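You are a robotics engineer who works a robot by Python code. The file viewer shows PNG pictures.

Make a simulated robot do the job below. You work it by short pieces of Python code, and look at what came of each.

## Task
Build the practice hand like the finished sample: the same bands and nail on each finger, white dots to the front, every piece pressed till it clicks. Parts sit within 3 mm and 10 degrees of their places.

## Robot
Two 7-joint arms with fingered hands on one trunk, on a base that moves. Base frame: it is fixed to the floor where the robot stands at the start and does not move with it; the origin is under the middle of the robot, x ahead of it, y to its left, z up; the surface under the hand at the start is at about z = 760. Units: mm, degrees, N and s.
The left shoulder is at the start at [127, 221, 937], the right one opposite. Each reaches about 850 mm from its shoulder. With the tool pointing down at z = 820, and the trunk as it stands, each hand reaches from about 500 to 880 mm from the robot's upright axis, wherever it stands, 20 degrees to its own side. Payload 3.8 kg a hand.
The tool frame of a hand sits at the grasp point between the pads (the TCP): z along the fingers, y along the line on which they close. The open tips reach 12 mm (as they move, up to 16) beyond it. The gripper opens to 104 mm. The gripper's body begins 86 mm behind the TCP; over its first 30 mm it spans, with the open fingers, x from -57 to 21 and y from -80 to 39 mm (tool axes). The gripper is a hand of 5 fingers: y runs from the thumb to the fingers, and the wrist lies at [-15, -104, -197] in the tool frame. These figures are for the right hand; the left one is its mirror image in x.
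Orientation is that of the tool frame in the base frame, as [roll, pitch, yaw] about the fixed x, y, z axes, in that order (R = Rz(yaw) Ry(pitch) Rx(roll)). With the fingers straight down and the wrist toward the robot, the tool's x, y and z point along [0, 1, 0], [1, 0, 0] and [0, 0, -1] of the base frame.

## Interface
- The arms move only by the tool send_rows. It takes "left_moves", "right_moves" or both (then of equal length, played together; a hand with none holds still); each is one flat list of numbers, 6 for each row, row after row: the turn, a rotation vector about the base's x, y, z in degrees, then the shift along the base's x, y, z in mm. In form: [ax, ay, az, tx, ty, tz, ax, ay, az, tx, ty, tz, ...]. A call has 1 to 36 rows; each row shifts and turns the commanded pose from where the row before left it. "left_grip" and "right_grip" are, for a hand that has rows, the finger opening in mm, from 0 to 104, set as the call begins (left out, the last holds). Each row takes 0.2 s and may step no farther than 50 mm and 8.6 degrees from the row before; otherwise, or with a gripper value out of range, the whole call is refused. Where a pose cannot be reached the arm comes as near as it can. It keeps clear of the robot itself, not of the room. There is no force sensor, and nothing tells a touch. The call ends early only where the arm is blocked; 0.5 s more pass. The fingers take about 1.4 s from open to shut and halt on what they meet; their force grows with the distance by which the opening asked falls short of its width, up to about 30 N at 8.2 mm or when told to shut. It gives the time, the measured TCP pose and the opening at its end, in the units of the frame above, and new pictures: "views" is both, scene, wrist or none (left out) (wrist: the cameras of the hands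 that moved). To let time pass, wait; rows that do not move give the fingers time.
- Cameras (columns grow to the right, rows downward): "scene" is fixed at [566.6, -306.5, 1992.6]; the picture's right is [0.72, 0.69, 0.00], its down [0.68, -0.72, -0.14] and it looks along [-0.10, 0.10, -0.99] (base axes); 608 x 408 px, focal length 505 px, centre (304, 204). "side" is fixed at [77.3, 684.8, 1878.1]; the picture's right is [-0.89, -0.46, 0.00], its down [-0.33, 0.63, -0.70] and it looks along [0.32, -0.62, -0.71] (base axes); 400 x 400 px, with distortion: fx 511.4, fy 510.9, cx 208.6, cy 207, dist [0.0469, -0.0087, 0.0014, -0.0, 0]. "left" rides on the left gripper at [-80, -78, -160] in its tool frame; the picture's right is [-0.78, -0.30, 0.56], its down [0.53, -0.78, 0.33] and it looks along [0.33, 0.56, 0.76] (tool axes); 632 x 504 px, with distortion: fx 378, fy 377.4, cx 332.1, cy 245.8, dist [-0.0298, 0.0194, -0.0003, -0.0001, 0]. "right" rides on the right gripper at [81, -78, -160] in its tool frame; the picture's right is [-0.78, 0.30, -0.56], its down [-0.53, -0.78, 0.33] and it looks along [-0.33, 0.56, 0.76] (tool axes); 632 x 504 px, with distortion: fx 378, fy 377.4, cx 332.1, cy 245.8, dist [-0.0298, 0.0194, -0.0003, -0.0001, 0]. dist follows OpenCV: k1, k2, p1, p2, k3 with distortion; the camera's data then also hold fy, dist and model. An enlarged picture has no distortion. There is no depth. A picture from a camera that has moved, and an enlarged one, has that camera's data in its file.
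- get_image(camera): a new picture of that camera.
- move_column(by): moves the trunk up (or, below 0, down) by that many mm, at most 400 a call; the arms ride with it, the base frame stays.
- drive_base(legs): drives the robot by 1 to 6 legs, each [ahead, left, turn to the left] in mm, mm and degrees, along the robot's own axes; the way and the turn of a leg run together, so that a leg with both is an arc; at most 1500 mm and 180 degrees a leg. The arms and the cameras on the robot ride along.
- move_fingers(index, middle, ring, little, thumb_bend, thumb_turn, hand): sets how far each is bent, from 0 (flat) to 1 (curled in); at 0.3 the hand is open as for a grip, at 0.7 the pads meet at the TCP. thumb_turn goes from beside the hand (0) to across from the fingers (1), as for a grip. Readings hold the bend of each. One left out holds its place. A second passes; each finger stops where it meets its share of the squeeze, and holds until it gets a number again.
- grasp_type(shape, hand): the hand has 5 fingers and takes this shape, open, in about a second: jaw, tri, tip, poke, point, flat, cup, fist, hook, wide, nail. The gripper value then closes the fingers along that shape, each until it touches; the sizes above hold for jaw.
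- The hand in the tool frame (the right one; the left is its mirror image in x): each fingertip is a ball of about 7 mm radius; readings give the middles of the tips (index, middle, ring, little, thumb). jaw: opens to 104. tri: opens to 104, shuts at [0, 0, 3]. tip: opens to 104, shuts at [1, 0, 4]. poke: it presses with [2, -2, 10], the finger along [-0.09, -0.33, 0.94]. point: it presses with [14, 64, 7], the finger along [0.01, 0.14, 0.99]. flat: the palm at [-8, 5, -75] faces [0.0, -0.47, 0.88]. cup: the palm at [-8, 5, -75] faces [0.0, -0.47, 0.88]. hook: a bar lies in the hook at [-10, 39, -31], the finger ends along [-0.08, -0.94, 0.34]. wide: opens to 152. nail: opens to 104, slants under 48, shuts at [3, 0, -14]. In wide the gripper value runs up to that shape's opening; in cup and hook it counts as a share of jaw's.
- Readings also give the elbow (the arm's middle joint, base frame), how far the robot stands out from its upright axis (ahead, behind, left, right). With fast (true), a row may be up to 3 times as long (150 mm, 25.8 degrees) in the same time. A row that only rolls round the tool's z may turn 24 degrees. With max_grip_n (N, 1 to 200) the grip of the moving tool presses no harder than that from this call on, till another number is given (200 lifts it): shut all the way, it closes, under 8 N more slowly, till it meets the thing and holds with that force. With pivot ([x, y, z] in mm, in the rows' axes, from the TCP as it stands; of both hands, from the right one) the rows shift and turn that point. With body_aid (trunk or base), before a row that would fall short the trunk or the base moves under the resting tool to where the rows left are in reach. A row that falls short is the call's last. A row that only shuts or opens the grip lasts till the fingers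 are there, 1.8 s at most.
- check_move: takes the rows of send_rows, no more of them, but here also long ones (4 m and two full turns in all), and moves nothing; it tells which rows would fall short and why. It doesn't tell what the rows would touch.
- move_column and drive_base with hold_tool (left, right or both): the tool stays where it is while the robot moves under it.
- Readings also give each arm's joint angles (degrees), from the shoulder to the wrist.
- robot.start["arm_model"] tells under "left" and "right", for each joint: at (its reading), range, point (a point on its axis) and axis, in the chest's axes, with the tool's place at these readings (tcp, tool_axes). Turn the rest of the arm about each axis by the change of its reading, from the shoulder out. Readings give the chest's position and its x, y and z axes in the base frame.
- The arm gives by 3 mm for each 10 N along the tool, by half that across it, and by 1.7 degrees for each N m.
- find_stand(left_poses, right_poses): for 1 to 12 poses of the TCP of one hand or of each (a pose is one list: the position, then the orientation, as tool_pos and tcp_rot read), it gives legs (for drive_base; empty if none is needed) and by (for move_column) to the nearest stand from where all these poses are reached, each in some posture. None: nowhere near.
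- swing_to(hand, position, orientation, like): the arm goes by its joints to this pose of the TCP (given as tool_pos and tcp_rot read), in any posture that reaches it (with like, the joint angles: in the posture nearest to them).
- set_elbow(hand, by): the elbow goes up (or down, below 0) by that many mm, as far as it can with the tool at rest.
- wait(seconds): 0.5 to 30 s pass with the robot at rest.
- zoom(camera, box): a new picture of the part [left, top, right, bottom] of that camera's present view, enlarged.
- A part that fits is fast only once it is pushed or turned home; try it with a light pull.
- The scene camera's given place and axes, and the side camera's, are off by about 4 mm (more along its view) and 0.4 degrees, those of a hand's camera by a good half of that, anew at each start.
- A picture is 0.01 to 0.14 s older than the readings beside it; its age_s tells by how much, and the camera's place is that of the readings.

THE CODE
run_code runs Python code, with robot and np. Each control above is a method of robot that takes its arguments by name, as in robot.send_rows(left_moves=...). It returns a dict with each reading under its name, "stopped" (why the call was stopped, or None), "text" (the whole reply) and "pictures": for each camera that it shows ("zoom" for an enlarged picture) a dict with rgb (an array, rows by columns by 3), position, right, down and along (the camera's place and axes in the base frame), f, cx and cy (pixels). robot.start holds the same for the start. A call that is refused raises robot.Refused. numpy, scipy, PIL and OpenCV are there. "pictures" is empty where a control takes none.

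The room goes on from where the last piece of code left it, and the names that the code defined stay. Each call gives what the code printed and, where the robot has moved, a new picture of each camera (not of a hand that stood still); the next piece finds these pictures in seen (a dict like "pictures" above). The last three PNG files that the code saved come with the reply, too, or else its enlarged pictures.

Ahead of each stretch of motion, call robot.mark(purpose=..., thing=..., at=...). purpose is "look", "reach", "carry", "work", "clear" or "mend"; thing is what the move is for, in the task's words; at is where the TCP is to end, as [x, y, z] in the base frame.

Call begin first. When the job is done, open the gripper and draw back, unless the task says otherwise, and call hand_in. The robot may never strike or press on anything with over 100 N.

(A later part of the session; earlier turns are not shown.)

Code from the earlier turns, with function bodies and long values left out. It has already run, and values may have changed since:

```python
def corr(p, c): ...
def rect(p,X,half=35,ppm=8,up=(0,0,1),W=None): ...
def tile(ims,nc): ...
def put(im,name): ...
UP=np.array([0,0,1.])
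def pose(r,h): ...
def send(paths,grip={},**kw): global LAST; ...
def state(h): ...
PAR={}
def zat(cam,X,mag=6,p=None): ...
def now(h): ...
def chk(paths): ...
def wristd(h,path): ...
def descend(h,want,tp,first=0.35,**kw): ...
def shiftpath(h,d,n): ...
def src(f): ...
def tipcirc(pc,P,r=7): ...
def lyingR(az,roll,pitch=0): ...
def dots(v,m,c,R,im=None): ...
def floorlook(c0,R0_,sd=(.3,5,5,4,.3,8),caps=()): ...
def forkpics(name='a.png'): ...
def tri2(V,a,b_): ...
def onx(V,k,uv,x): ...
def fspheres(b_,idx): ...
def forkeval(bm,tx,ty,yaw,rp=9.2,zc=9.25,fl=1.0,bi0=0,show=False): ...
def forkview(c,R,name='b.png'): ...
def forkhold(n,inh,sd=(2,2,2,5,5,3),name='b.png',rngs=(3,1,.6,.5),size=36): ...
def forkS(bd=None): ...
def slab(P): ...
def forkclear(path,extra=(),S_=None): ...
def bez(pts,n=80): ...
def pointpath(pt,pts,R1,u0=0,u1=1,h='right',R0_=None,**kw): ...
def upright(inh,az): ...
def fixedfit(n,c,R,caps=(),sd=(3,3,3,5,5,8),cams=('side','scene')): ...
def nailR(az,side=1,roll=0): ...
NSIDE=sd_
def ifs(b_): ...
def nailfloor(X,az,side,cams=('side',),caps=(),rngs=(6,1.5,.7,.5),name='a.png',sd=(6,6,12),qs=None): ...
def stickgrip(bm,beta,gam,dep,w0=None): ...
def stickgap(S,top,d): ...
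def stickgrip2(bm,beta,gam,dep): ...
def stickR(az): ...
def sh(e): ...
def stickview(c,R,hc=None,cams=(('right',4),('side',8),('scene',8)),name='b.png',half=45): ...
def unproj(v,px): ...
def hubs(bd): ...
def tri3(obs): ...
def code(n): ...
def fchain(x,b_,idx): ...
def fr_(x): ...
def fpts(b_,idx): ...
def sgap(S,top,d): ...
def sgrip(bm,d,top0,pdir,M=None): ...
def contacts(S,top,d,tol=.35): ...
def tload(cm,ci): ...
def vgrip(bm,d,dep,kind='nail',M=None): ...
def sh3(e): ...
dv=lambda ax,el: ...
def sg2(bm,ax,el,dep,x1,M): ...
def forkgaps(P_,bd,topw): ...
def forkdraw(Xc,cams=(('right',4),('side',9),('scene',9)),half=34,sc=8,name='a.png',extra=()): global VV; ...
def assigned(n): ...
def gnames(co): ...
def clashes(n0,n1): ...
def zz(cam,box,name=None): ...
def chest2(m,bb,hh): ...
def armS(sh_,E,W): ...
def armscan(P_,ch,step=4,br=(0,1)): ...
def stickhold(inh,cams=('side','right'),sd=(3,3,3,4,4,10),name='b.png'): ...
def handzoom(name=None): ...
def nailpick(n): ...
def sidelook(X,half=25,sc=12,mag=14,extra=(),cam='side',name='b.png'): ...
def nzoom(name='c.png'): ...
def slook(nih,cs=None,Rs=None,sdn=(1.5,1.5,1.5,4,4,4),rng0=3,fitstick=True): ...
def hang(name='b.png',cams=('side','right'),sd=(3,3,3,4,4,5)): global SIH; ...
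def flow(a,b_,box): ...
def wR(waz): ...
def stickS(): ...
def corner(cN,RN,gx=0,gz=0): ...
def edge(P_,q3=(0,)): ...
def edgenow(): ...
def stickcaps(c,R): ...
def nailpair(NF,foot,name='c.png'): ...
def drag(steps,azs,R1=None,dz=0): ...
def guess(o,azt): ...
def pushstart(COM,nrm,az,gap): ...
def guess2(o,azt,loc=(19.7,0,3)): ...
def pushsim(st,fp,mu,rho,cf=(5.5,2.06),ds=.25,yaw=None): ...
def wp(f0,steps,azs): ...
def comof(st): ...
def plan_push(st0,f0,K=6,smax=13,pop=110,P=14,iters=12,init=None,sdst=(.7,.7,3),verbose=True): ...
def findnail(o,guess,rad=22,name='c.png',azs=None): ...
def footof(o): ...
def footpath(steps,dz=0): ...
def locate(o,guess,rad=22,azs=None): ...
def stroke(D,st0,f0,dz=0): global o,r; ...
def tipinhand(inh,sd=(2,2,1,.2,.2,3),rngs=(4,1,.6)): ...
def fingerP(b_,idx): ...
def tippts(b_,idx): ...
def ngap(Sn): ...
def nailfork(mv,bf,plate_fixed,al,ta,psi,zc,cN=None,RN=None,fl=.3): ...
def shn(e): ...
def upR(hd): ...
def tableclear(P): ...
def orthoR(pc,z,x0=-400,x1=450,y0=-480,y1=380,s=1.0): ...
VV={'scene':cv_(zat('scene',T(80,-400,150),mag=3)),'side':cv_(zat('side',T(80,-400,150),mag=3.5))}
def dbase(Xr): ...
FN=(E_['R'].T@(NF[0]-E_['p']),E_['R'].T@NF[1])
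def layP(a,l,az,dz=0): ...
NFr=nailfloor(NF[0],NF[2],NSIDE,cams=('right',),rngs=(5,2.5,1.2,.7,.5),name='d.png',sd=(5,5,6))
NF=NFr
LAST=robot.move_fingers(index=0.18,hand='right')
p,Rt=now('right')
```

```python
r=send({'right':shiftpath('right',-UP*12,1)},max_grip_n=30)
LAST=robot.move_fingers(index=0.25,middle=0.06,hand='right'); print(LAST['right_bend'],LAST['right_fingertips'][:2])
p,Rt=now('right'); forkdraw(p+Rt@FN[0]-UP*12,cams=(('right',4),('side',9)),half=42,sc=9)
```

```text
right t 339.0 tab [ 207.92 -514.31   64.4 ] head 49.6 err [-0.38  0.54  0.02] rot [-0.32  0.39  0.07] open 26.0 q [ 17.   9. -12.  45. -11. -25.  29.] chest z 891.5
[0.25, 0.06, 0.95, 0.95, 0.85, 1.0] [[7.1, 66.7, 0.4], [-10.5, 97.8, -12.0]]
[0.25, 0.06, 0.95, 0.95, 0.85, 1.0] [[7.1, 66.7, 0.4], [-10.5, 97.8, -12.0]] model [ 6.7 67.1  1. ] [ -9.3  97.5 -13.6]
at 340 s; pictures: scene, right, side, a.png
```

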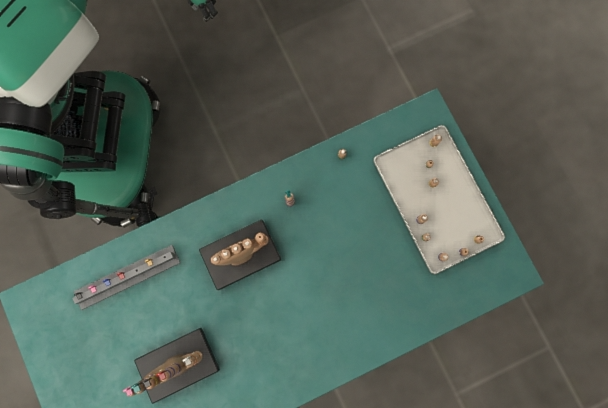

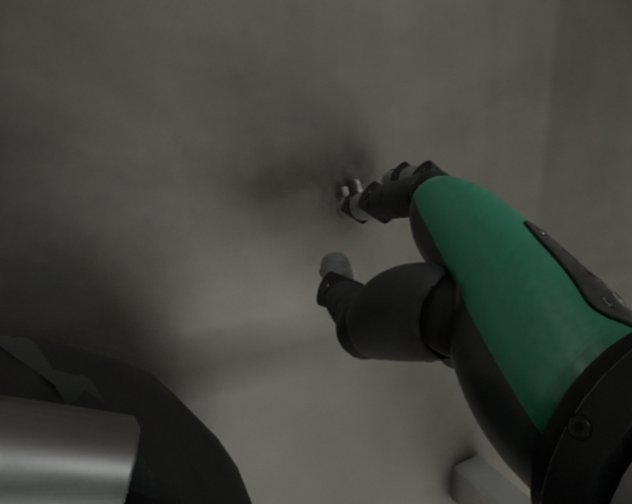

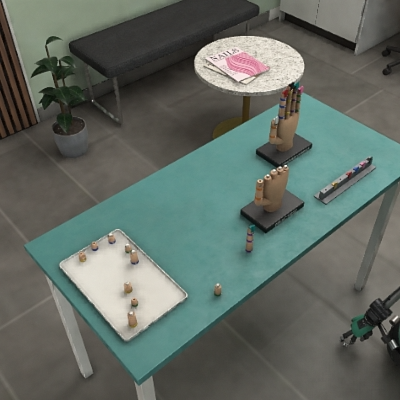

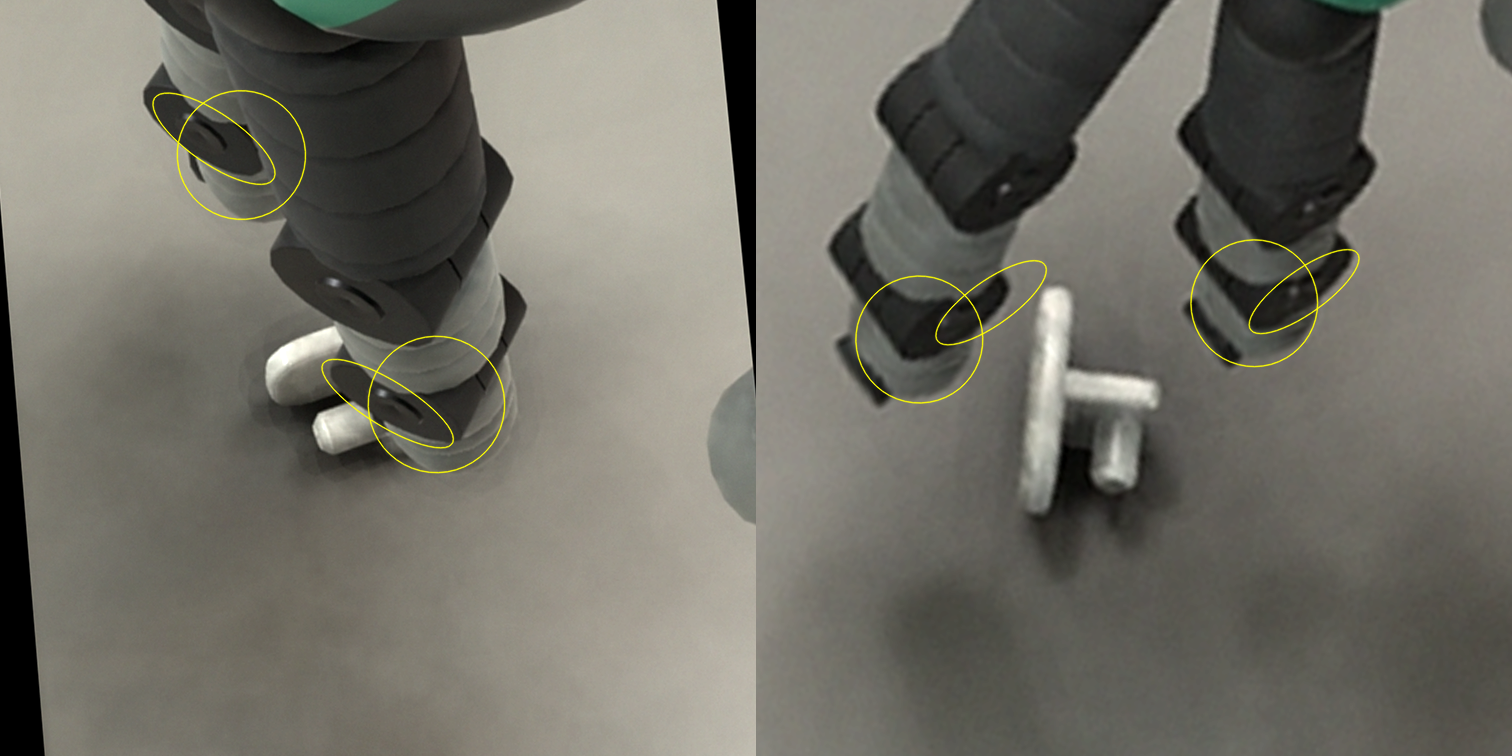

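```python
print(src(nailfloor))
def fcaps(tp=None,bd=None):
    p,Rt=tp or now('right'); bd=bd or LAST['right_bend']; S_=np.r_[fspheres(bd[0],1),fspheres(bd[1],0)]; return [(p+Rt@(s[:3]+[.6,.8,.6]),s[3]+2.2) for s in S_]
NFs=nailfloor(NF[0],NF[2],NSIDE,cams=('side',),caps=fcaps(),rngs=(2.5,1.2,.7,.5),name='e.png',sd=(2,2,3))
NFr2=nailfloor(NF[0],NF[2],NSIDE,cams=('right',),caps=fcaps(),rngs=(2.5,1.2,.7,.5),name='d.png',sd=(2,2,1))
def fstate(N,tp=None,bd=None):
    p,Rt=tp or now('right'); bd=bd or LAST['right_bend']
    for nm,idx,x in(('index',1,bd[0]),('middle',0,bd[1])):
        S=tippts(x,idx); S[:,:3]+=[.6,.8,.6]; Sn=np.c_[(S[:,:3]@Rt.T+p-N[0])@N[1],S[:,3:]]; g=ngap(Sn)
        print('  ',nm,'ball in nail axes',Sn[17,:3].round(1),'height',(Rt@S[17,:3]+p)[2].round(1),'gap',round(g[0],1),'at',g[1].round(1),'part',g[3].round(2))
fstate(NFs); fstate(NFr2)
```

```text
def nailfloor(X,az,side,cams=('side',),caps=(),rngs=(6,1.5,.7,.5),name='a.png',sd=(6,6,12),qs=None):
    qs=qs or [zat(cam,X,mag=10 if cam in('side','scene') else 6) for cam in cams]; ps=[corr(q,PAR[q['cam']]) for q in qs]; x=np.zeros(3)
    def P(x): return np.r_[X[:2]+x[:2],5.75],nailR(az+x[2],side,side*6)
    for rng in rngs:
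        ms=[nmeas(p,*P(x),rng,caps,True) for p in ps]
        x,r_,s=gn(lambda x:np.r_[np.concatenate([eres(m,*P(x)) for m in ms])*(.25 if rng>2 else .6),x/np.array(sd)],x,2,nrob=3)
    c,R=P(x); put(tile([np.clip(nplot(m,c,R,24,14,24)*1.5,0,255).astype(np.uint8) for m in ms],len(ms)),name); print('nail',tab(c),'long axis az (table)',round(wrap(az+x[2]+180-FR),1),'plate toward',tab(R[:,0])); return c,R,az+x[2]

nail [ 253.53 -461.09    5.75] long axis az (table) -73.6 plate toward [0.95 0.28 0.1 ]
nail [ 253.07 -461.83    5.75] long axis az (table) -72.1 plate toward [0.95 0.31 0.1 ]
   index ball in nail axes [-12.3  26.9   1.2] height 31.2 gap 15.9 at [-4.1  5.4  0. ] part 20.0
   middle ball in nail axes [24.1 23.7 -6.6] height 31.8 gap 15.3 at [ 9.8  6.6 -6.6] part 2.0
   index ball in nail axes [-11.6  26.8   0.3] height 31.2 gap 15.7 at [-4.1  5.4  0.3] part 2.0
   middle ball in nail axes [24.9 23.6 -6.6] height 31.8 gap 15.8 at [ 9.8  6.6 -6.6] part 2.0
at 340 s; pictures: e.png, d.png
```

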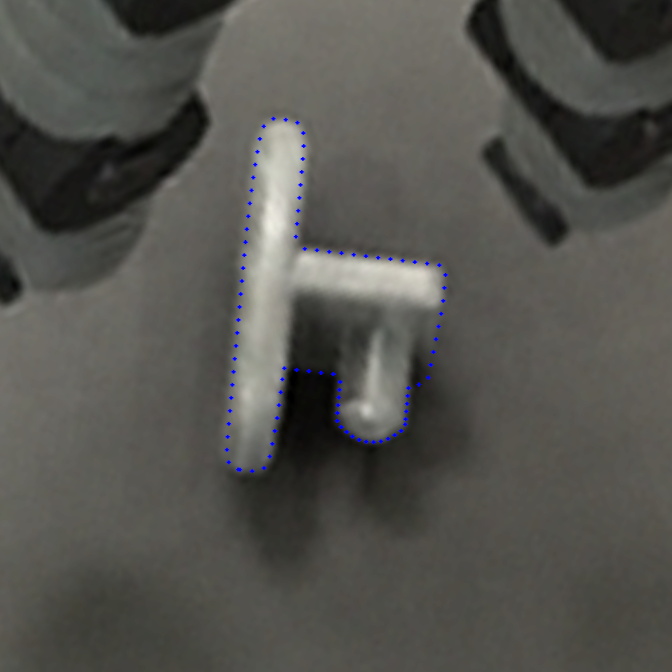

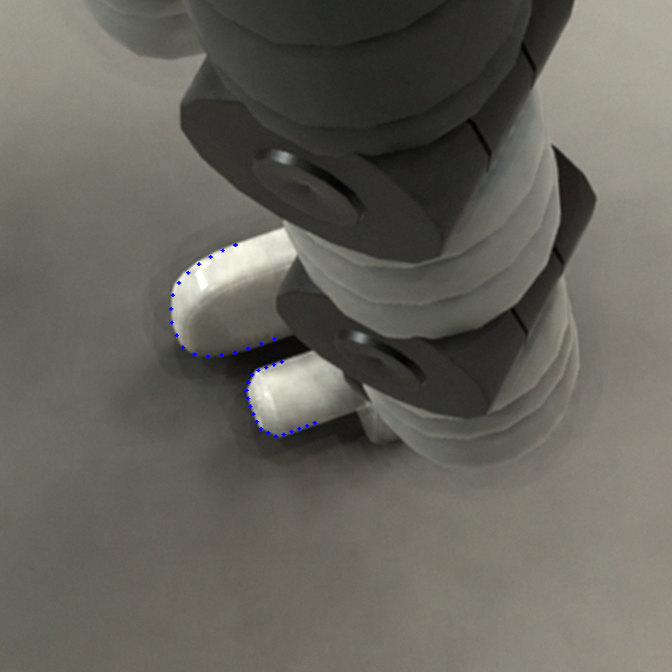

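```python
az=(NFs[2]+NFr2[2]*.4+NFr[2])/2.4; NF=((NFs[0]+NFr2[0])/2,nailR(az,1,6),az)
E_=nailfork(0,.25,0,3,5,0,1.9,fl=1.2); print(shn(E_)); PT=(E_['p']-E_['R']@[.6,.8,.6],E_['R'])
tp=now('right'); want=(PT[0]-E_['pw']*2.2+UP*1.0,PT[1]); fstate(NF,tp=want)
path=descend('right',want,tp,v0=5,v1=3,vmax=9,acc=3); print(len(path),wristd('right',path).round(1)); assert chk({'right':path})
r=send({'right':path}); fstate(NF)
p,Rt=now('right'); forkdraw(NF[0],cams=(('right',4),('side',10)),half=32,sc=12)
```

```text
bc 0.109 cone 5/5 cf [-4.1  0.7  1.4] cm [9.8 1.2 0.4] parts 20.00/2.00 h 9.9/8.4 d 618 open 12.8 wrist [ 195. -505.  266.]
   index ball in nail axes [-14.9   6.7   2. ] height 10.9 gap 2.1 at [-4.1  1.9  1.4] part 20.0
   middle ball in nail axes [21.6  3.6 -5.5] height 11.6 gap 4.3 at [ 9.8  6.6 -5.4] part 1.76
4 [602.4 608.8 613.8 617.2]
right t 341.1 tab [ 206.67 -515.53   42.7 ] head 49.6 err [-1.03  0.62 -1.24] rot [-0.24  0.54  0.12] open 33.0 q [ 25.   7. -11.  30. -16. -18.  33.] chest z 891.5
   index ball in nail axes [-13.5   6.4   0.9] height 10.7 gap 0.7 at [-4.1  1.6  0.3] part 20.0
   middle ball in nail axes [22.9  3.2 -6.6] height 11.3 gap 5.5 at [ 9.8  6.6 -6.6] part 1.71
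[0.25, 0.06, 0.95, 0.95, 0.85, 1.0] [[7.1, 66.7, 0.4], [-10.5, 97.8, -12.0]] model [ 6.7 67.1  1. ] [ -9.3  97.5 -13.6]
at 341 s; pictures: scene, right, side, a.png
```

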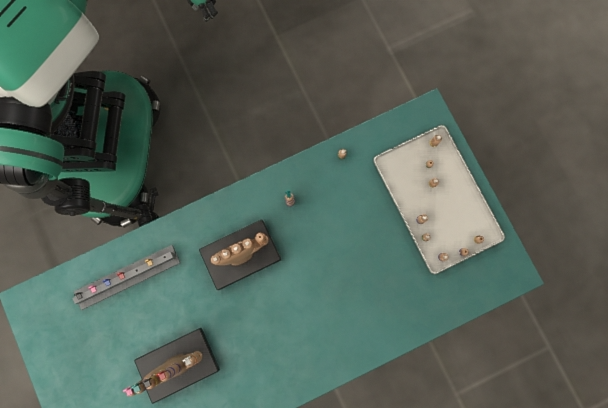

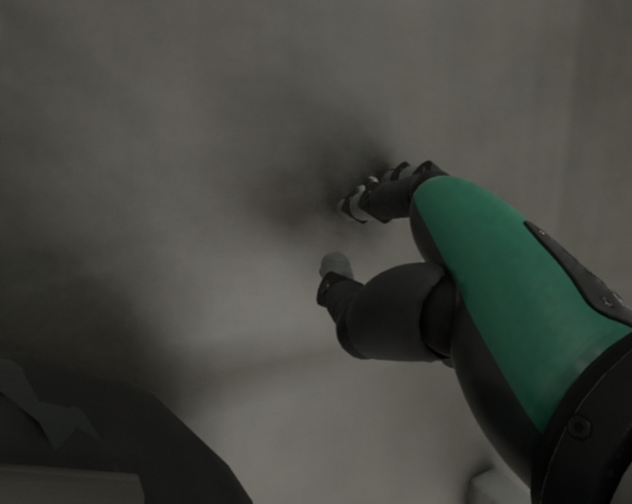

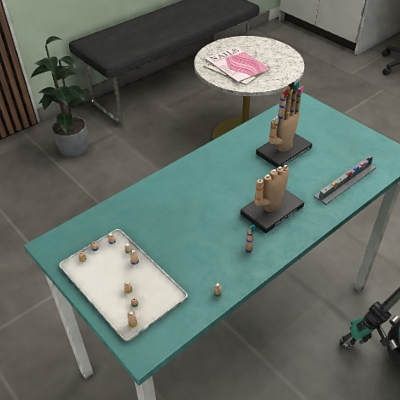

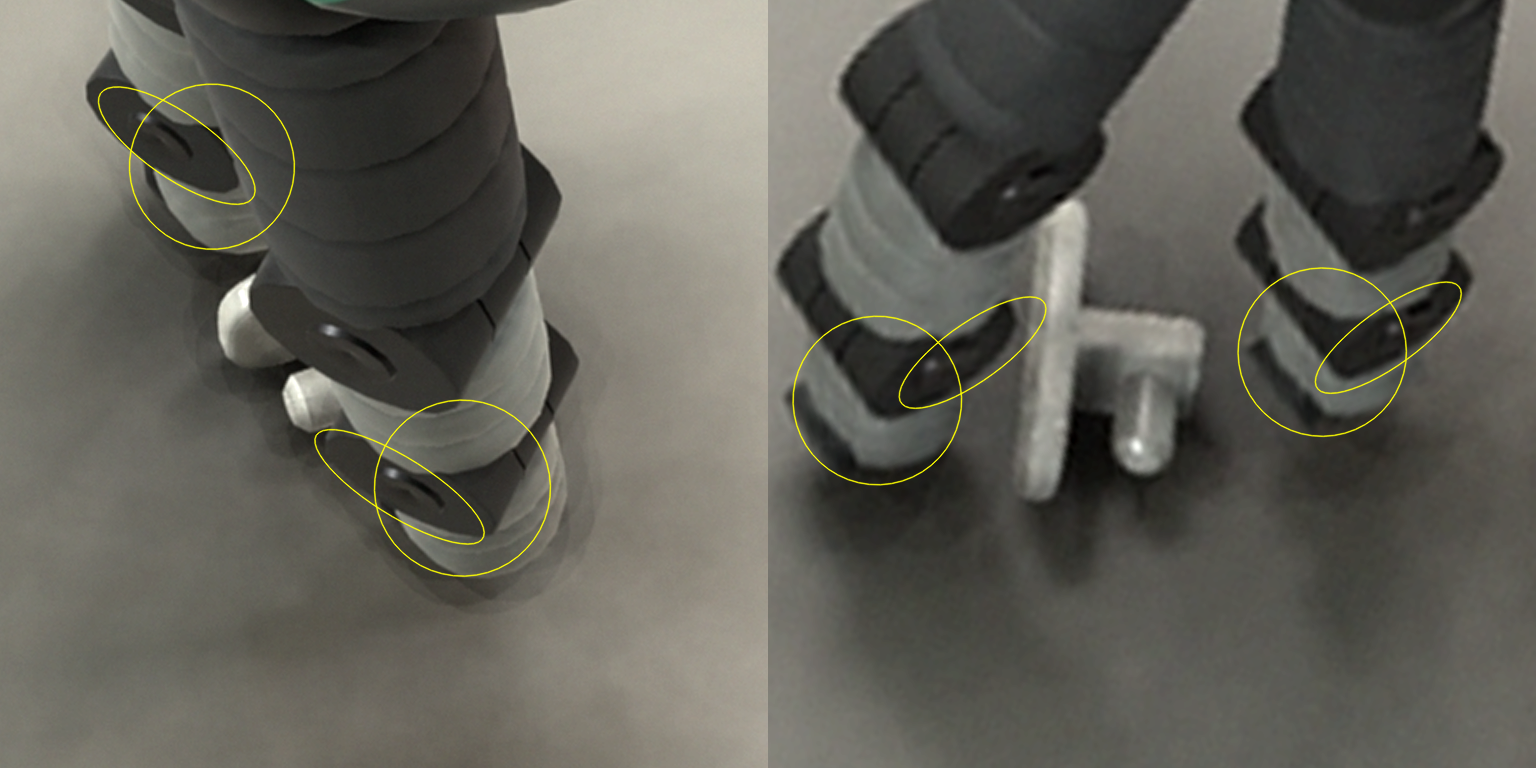

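```python
xh=NF[1][:,0]*[1,1,0]; xh/=np.linalg.norm(xh); zh=NF[1][:,2]
d=xh*2.8+zh*0.8-UP*1.7; path=shiftpath('right',d,2); print(wristd('right',path)); assert chk({'right':path})
r=send({'right':path}); fstate(NF)
def fview(X=None,half=24,sc=16,name='a.png',cams=(('right',5),('side',12))):
    X=NF[0] if X is None else X; ims=[]
    for cam,mag in cams:
        q=zat(cam,X,mag=mag); pc=corr(q,PAR[cam]); v=rect(pc,X,half,sc); VV[cam]=v; g=v['rgb'].astype(float); ims.append(np.clip(255*(g/255)**.7*1.15,0,255).astype(np.uint8))
    put(tile(ims,len(ims)),name)
fview(); NFs=nailfloor(NF[0],NF[2],NSIDE,cams=('side',),caps=fcaps(),rngs=(1.2,.7,.5),name='e.png',sd=(2,2,3))
```

```text
[618.2  619.24]
right t 341.6 tab [ 209.06 -516.76   42.4 ] head 49.6 err [-1.55 -0.66  0.16] rot [-0.38  0.52  0.21] open 33.0 q [ 26.   7. -11.  27. -17. -16.  33.] chest z 891.5
   index ball in nail axes [-13.1   3.6   2.9] height 8.0 gap 0.3 at [-4.1 -1.2  2.3] part 20.0
   middle ball in nail axes [23.4  0.3 -4.6] height 8.5 gap 5.6 at [ 9.8  6.6 -4.5] part 1.53
nail [ 253.55 -461.22    5.75] long axis az (table) -73.0 plate toward [0.95 0.29 0.1 ]
at 342 s; pictures: scene, side, a.png, e.png
```

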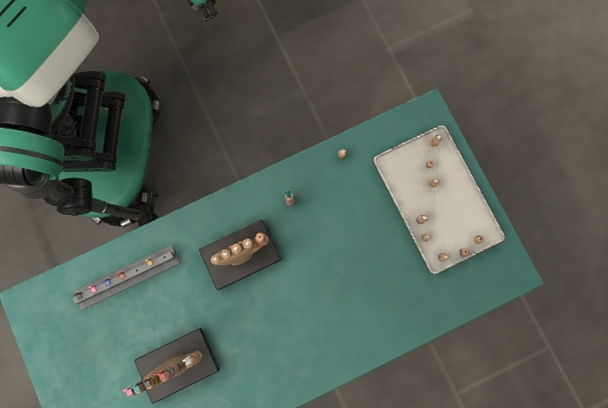

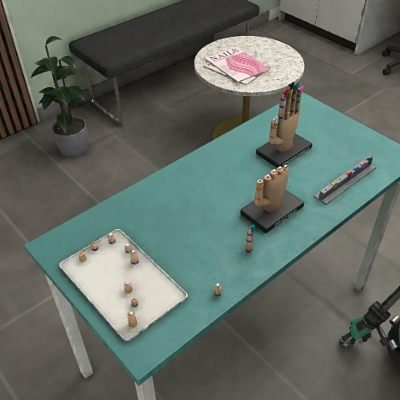

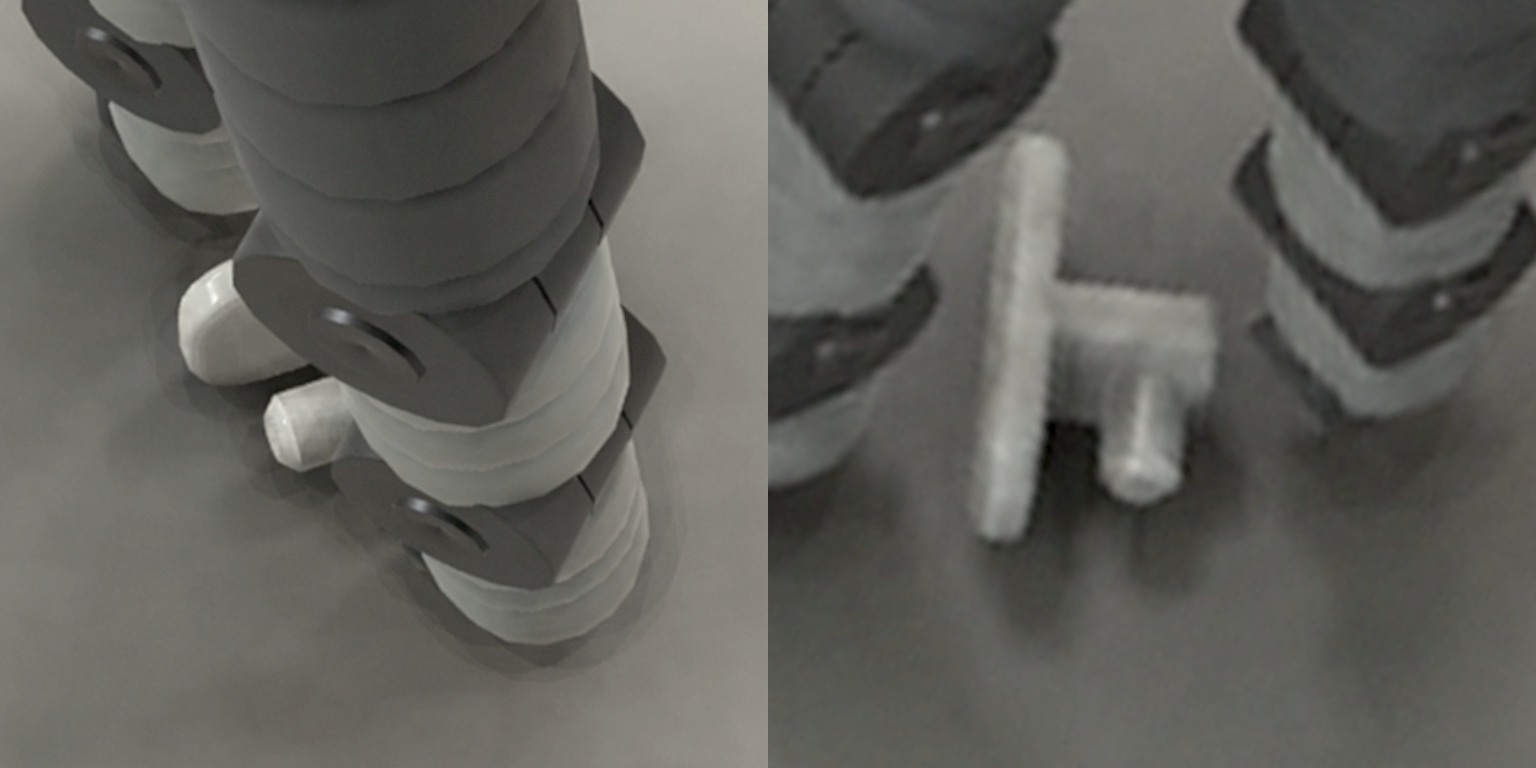

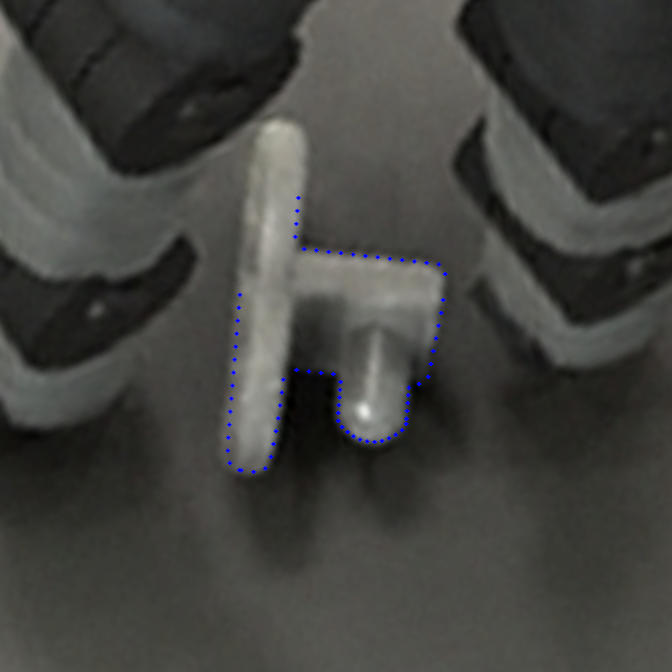

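```python
path=shiftpath('right',xh*1.9,1); print(wristd('right',path)); assert chk({'right':path})
r=send({'right':path}); LAST=robot.move_fingers(middle=0.11,hand='right'); print(LAST['right_bend'],LAST['right_fingertips'][:2]); fstate(NF)
fview(); NFs=nailfloor(NF[0],NF[2],NSIDE,cams=('side',),caps=fcaps(),rngs=(1.2,.7,.5),name='e.png',sd=(2,2,3))
```

```text
[619.56]
right t 342.3 tab [ 213.34 -516.21   41.1 ] head 49.7 err [ 0.92 -0.67 -1.14] rot [-0.22  0.4   0.34] open 33.0 q [ 27.   7. -11.  26. -16. -16.  33.] chest z 891.5
[0.25, 0.13, 0.95, 0.95, 0.85, 1.0] [[7.1, 66.7, 0.4], [-11.6, 88.1, -4.8]]
   index ball in nail axes [-10.1   5.7   4.1] height 10.4 gap -1.0 at [-4.1  5.4  3.8] part 2.0
   middle ball in nail axes [16.5  1.5  4.7] height 9.0 gap -0.3 at [9.8 1.5 4.7] part 2.0
nail [ 252.6  -461.14    5.75] long axis az (table) -72.3 plate toward [0.95 0.3  0.1 ]
at 344 s; pictures: scene, right, side, a.png, e.png
```

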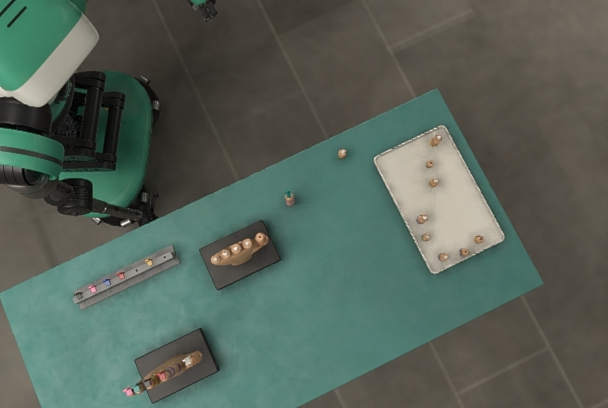

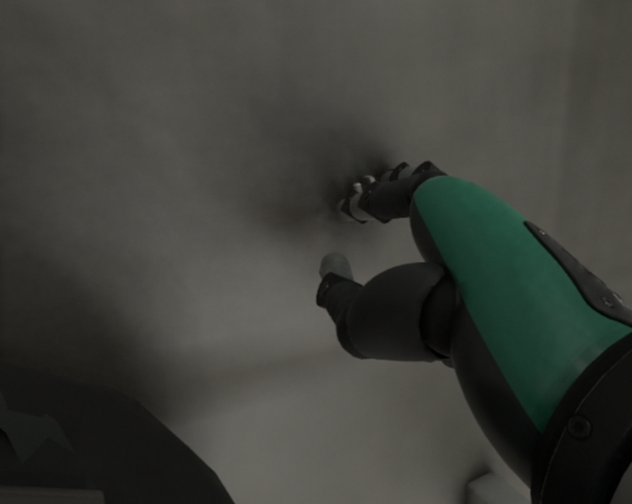

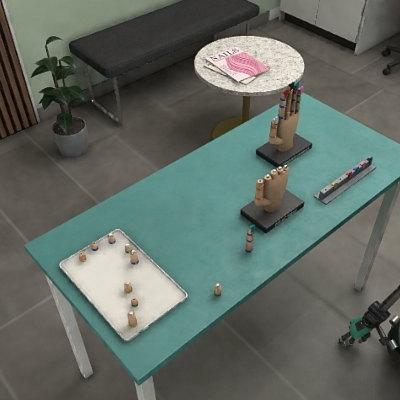

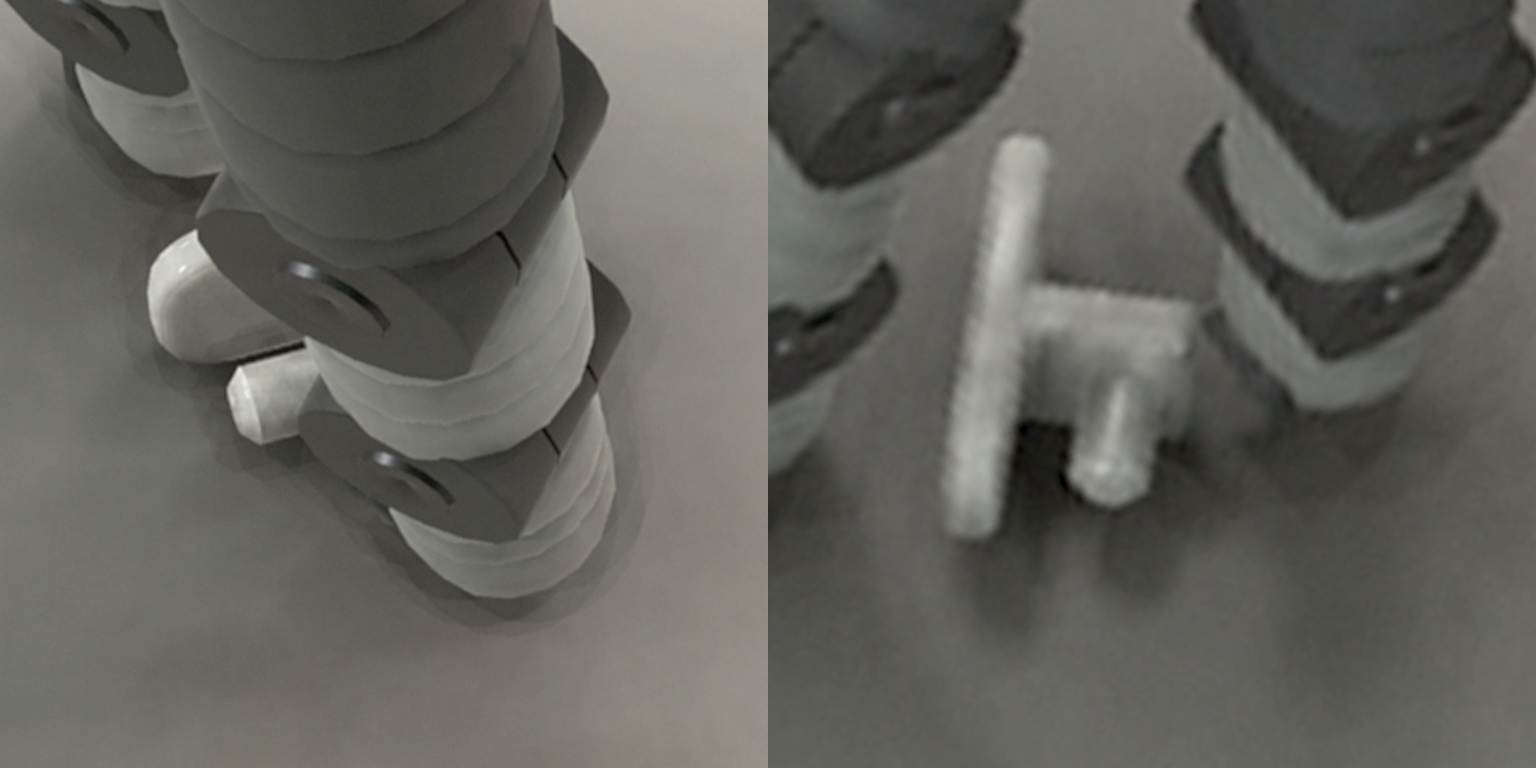

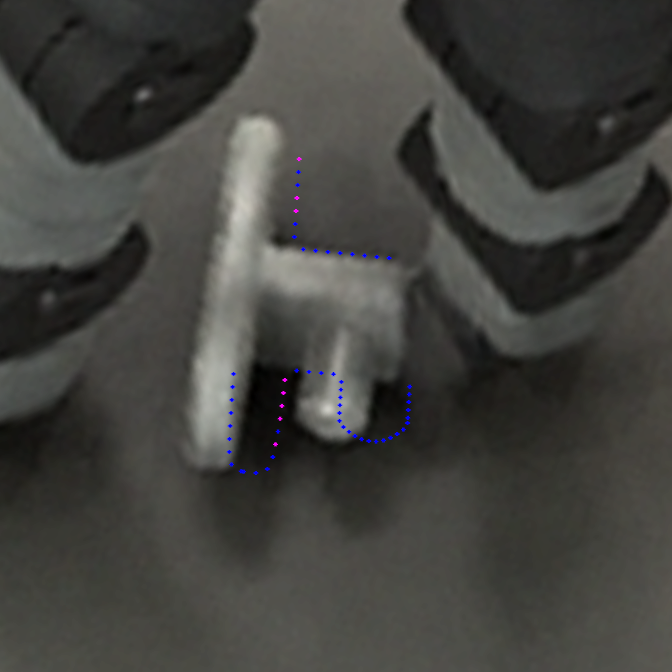

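```python
t=robot.check_move(right_moves=[0,0,0,0,0,0])['text']; print(t)
tips=np.array(eval(t.split('(base frame): ')[1].split('\n')[0])); p,Rt=pose(LAST,'right'); print(((tips-p)@Rt).round(1))
print(LAST['text'][:200]); print(robot.get_image(camera='right')['text'])
fview()
```

```text
every row is in reach
right fingertips at the last pose, as now bent (base frame): [[63.0, -523.0, 10.0], [100.0, -520.0, 8.0], [35.0, -563.0, 99.0], [43.0, -570.0, 106.0], [30.0, -539.0, 42.0]]
[[  8.3  67.8   1.2]
 [ -9.1  98.7 -10. ]
 [-22.1 -12.3 -53.3]
 [-33.3 -12.3 -59.5]
 [  8.5  20.5 -10.5]]
clock: 343.6
left_tool_pos: [-181.0, 36.1, 641.8]
left_tcp_rot: [-179.5, 0.5, 96.1]
left_opening: 28.0
left_shape: tri
left_bend: [0.59, 0.59, 0.95, 0.96, 0.59, 1.0]
left_fingertips: [[-9.4, 20.7, 4.6
taken
at 344 s; pictures: scene, side, a.png
```

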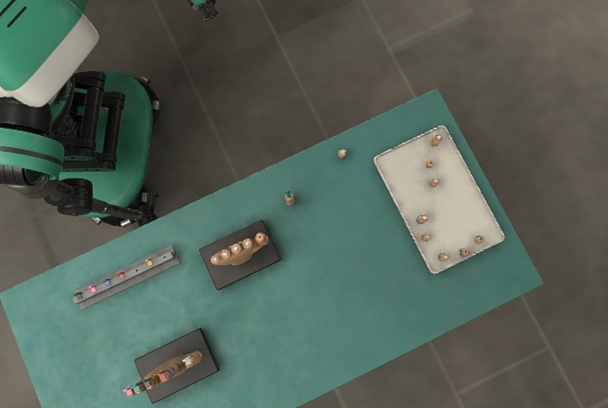

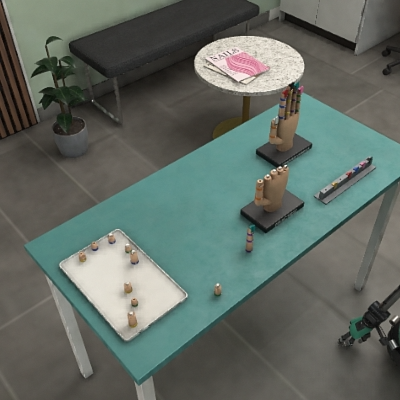

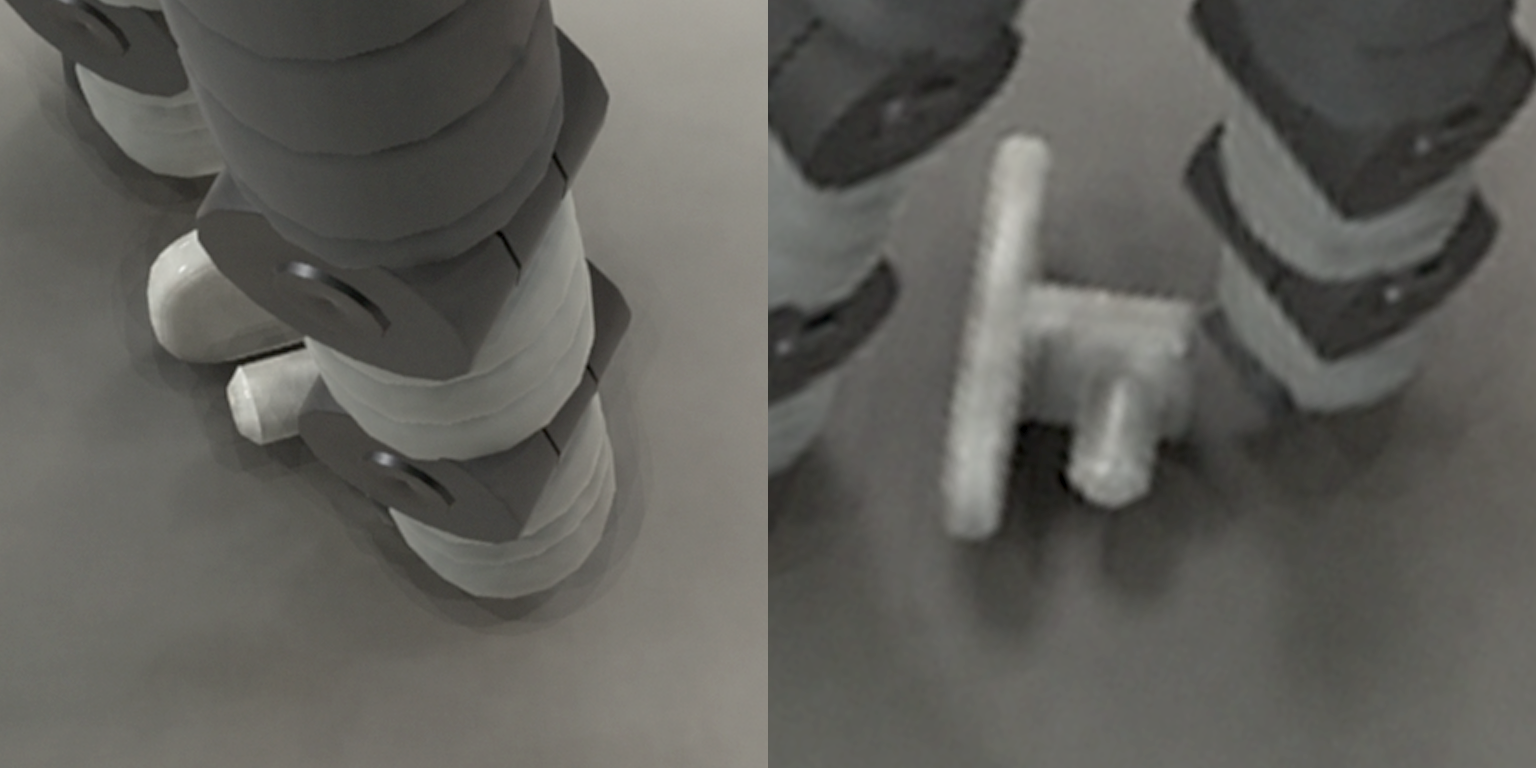

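```python
LAST=robot.wait(seconds=0.5); print(LAST['clock'],LAST['right_bend'],LAST['right_fingertips'][:2],LAST['right_opening']); state('right')
def tipsnow():
    t=robot.check_move(right_moves=[0,0,0,0,0,0])['text']; tips=np.array(eval(t.split('(base frame): ')[1].split('\n')[0])); p,Rt=pose(LAST,'right'); return ((tips-p)@Rt).round(1)
print(tipsnow()[:2]); fview()
```

```text
344.6 [0.25, 0.11, 0.95, 0.95, 0.85, 1.0] [[7.1, 66.7, 0.4], [-11.0, 89.9, -6.7]] 33.1
right t 344.6 tab [ 212.4  -514.86   41.5 ] head 49.6 err [-0.02  0.69 -0.74] rot [0.24 0.19 0.11] open 33.1 q [ 26.   7. -11.  27. -17. -16.  34.] chest z 891.6
[[  7.3  64.9   0.4]
 [-11.7  88.6  -6.8]]
at 345 s; pictures: scene, side, a.png
```

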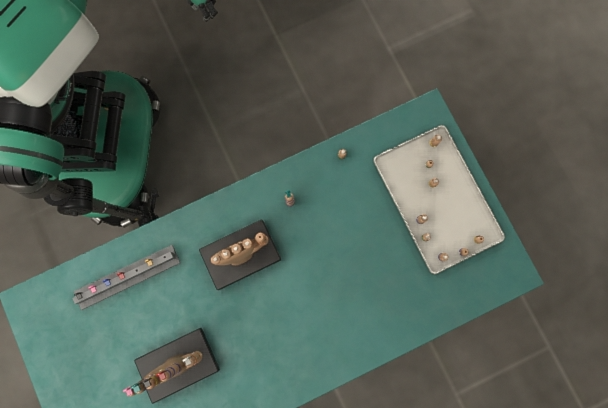

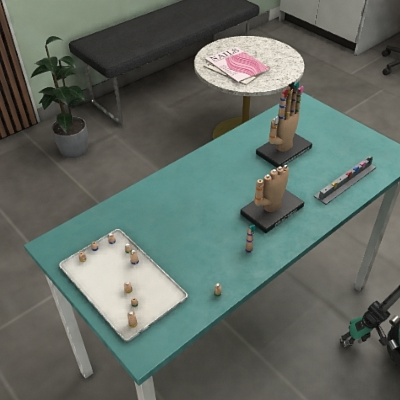

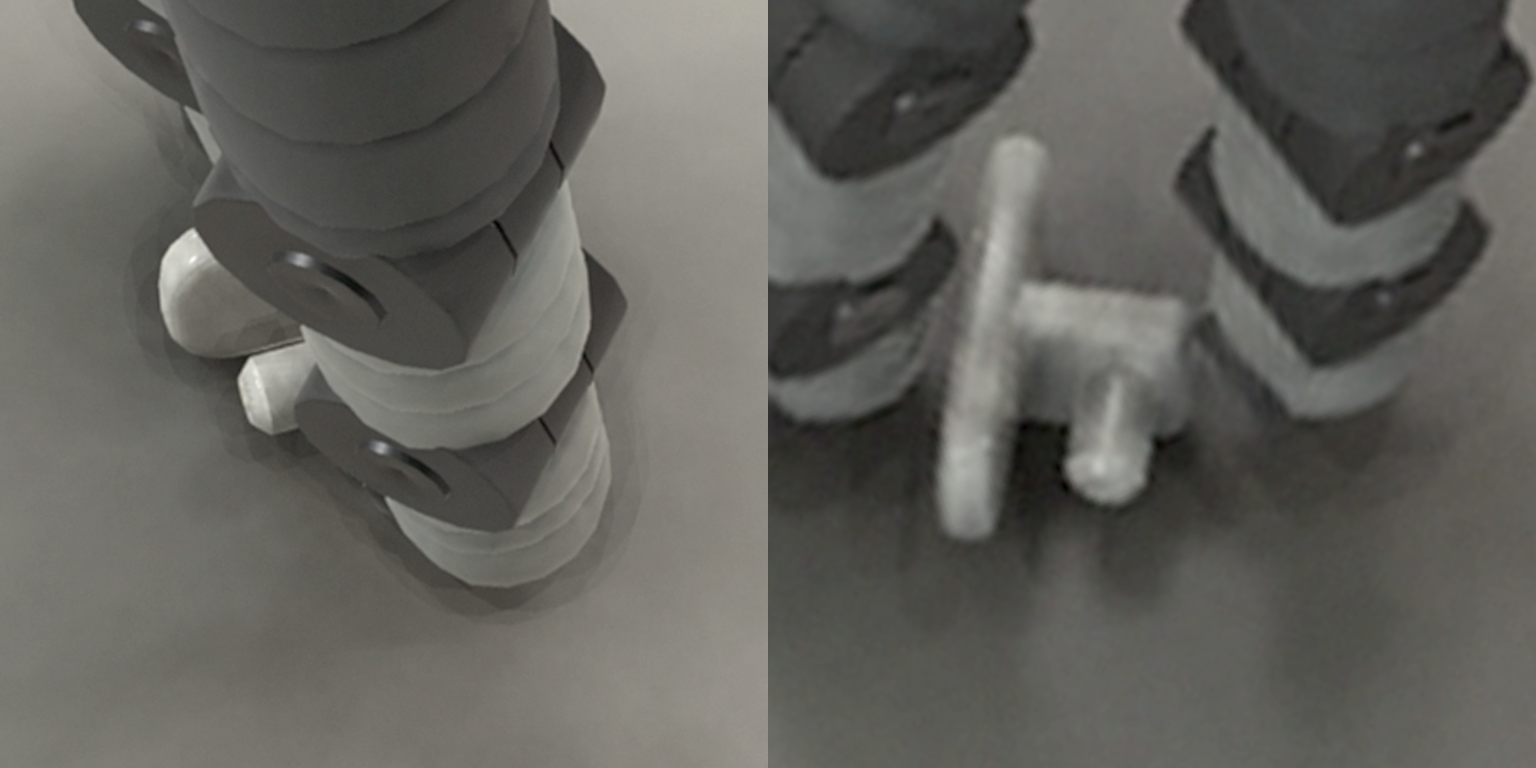

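```python
LAST=robot.move_fingers(middle=0.135,hand='right'); print(LAST['clock'],LAST['right_bend'],LAST['right_fingertips'][:2]); print(tipsnow()[:2])
LAST=robot.wait(seconds=0.5); print(LAST['clock'],LAST['right_bend'],LAST['right_fingertips'][:2]); state('right'); print(tipsnow()[:2]); fview()
```

```text
345.9 [0.26, 0.1, 0.95, 0.95, 0.85, 1.0] [[3.3, 63.8, 1.0], [-9.3, 92.3, -9.9]]
[[  4.8  64.1   0. ]
 [ -8.1  92.  -10.5]]
346.4 [0.25, 0.12, 0.95, 0.95, 0.85, 1.0] [[7.4, 64.9, -0.4], [-11.2, 89.6, -6.1]]
right t 346.4 tab [ 211.97 -514.27   42.8 ] head 49.8 err [-0.46  1.27  0.56] rot [ 0.34 -0.    0.34] open 33.1 q [ 26.   7. -11.  27. -18. -16.  34.] chest z 891.6
[[  6.2  63.7   1.8]
 [-11.3  87.3  -2. ]]
at 347 s; pictures: scene, side, a.png
```

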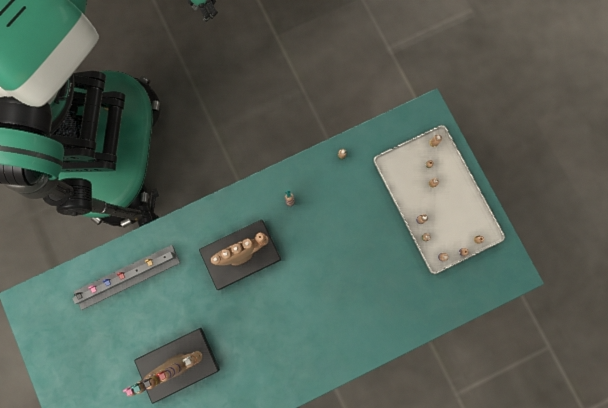

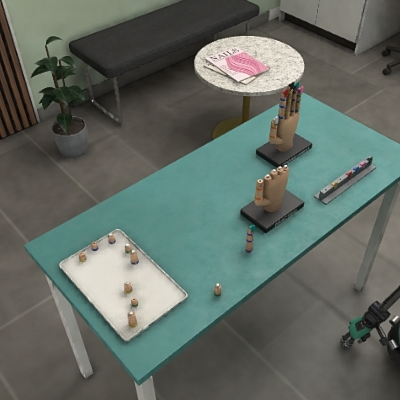

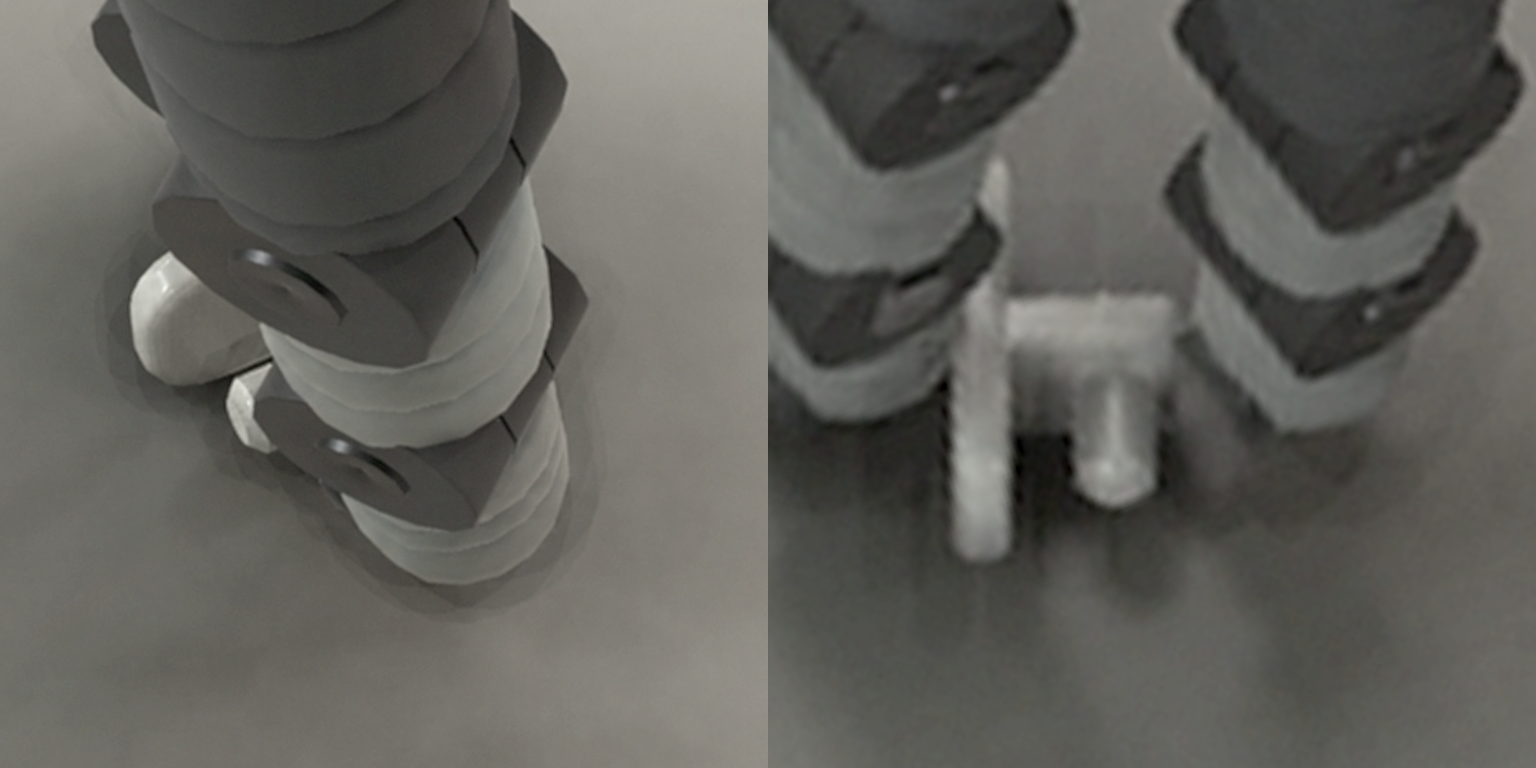

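```python
r=send({'right':shiftpath('right',UP*2,2)}); print(LAST['clock'],LAST['right_bend'],LAST['right_fingertips'][:2]); print(tipsnow()[:2]); fview()
```

```text
right t 347.6 tab [ 211.17 -515.     44.3 ] head 49.7 err [-1.25  0.55  0.06] rot [-0.06  0.29  0.27] open 32.2 q [ 25.   7. -11.  29. -16. -17.  33.] chest z 891.5
347.6 [0.26, 0.13, 0.95, 0.95, 0.85, 1.0] [[7.8, 65.4, 0.4], [-10.9, 88.1, -5.3]]
[[  6.5  63.7   0.7]
 [-11.7  87.5  -4.6]]
at 348 s; pictures: scene, side, a.png
```

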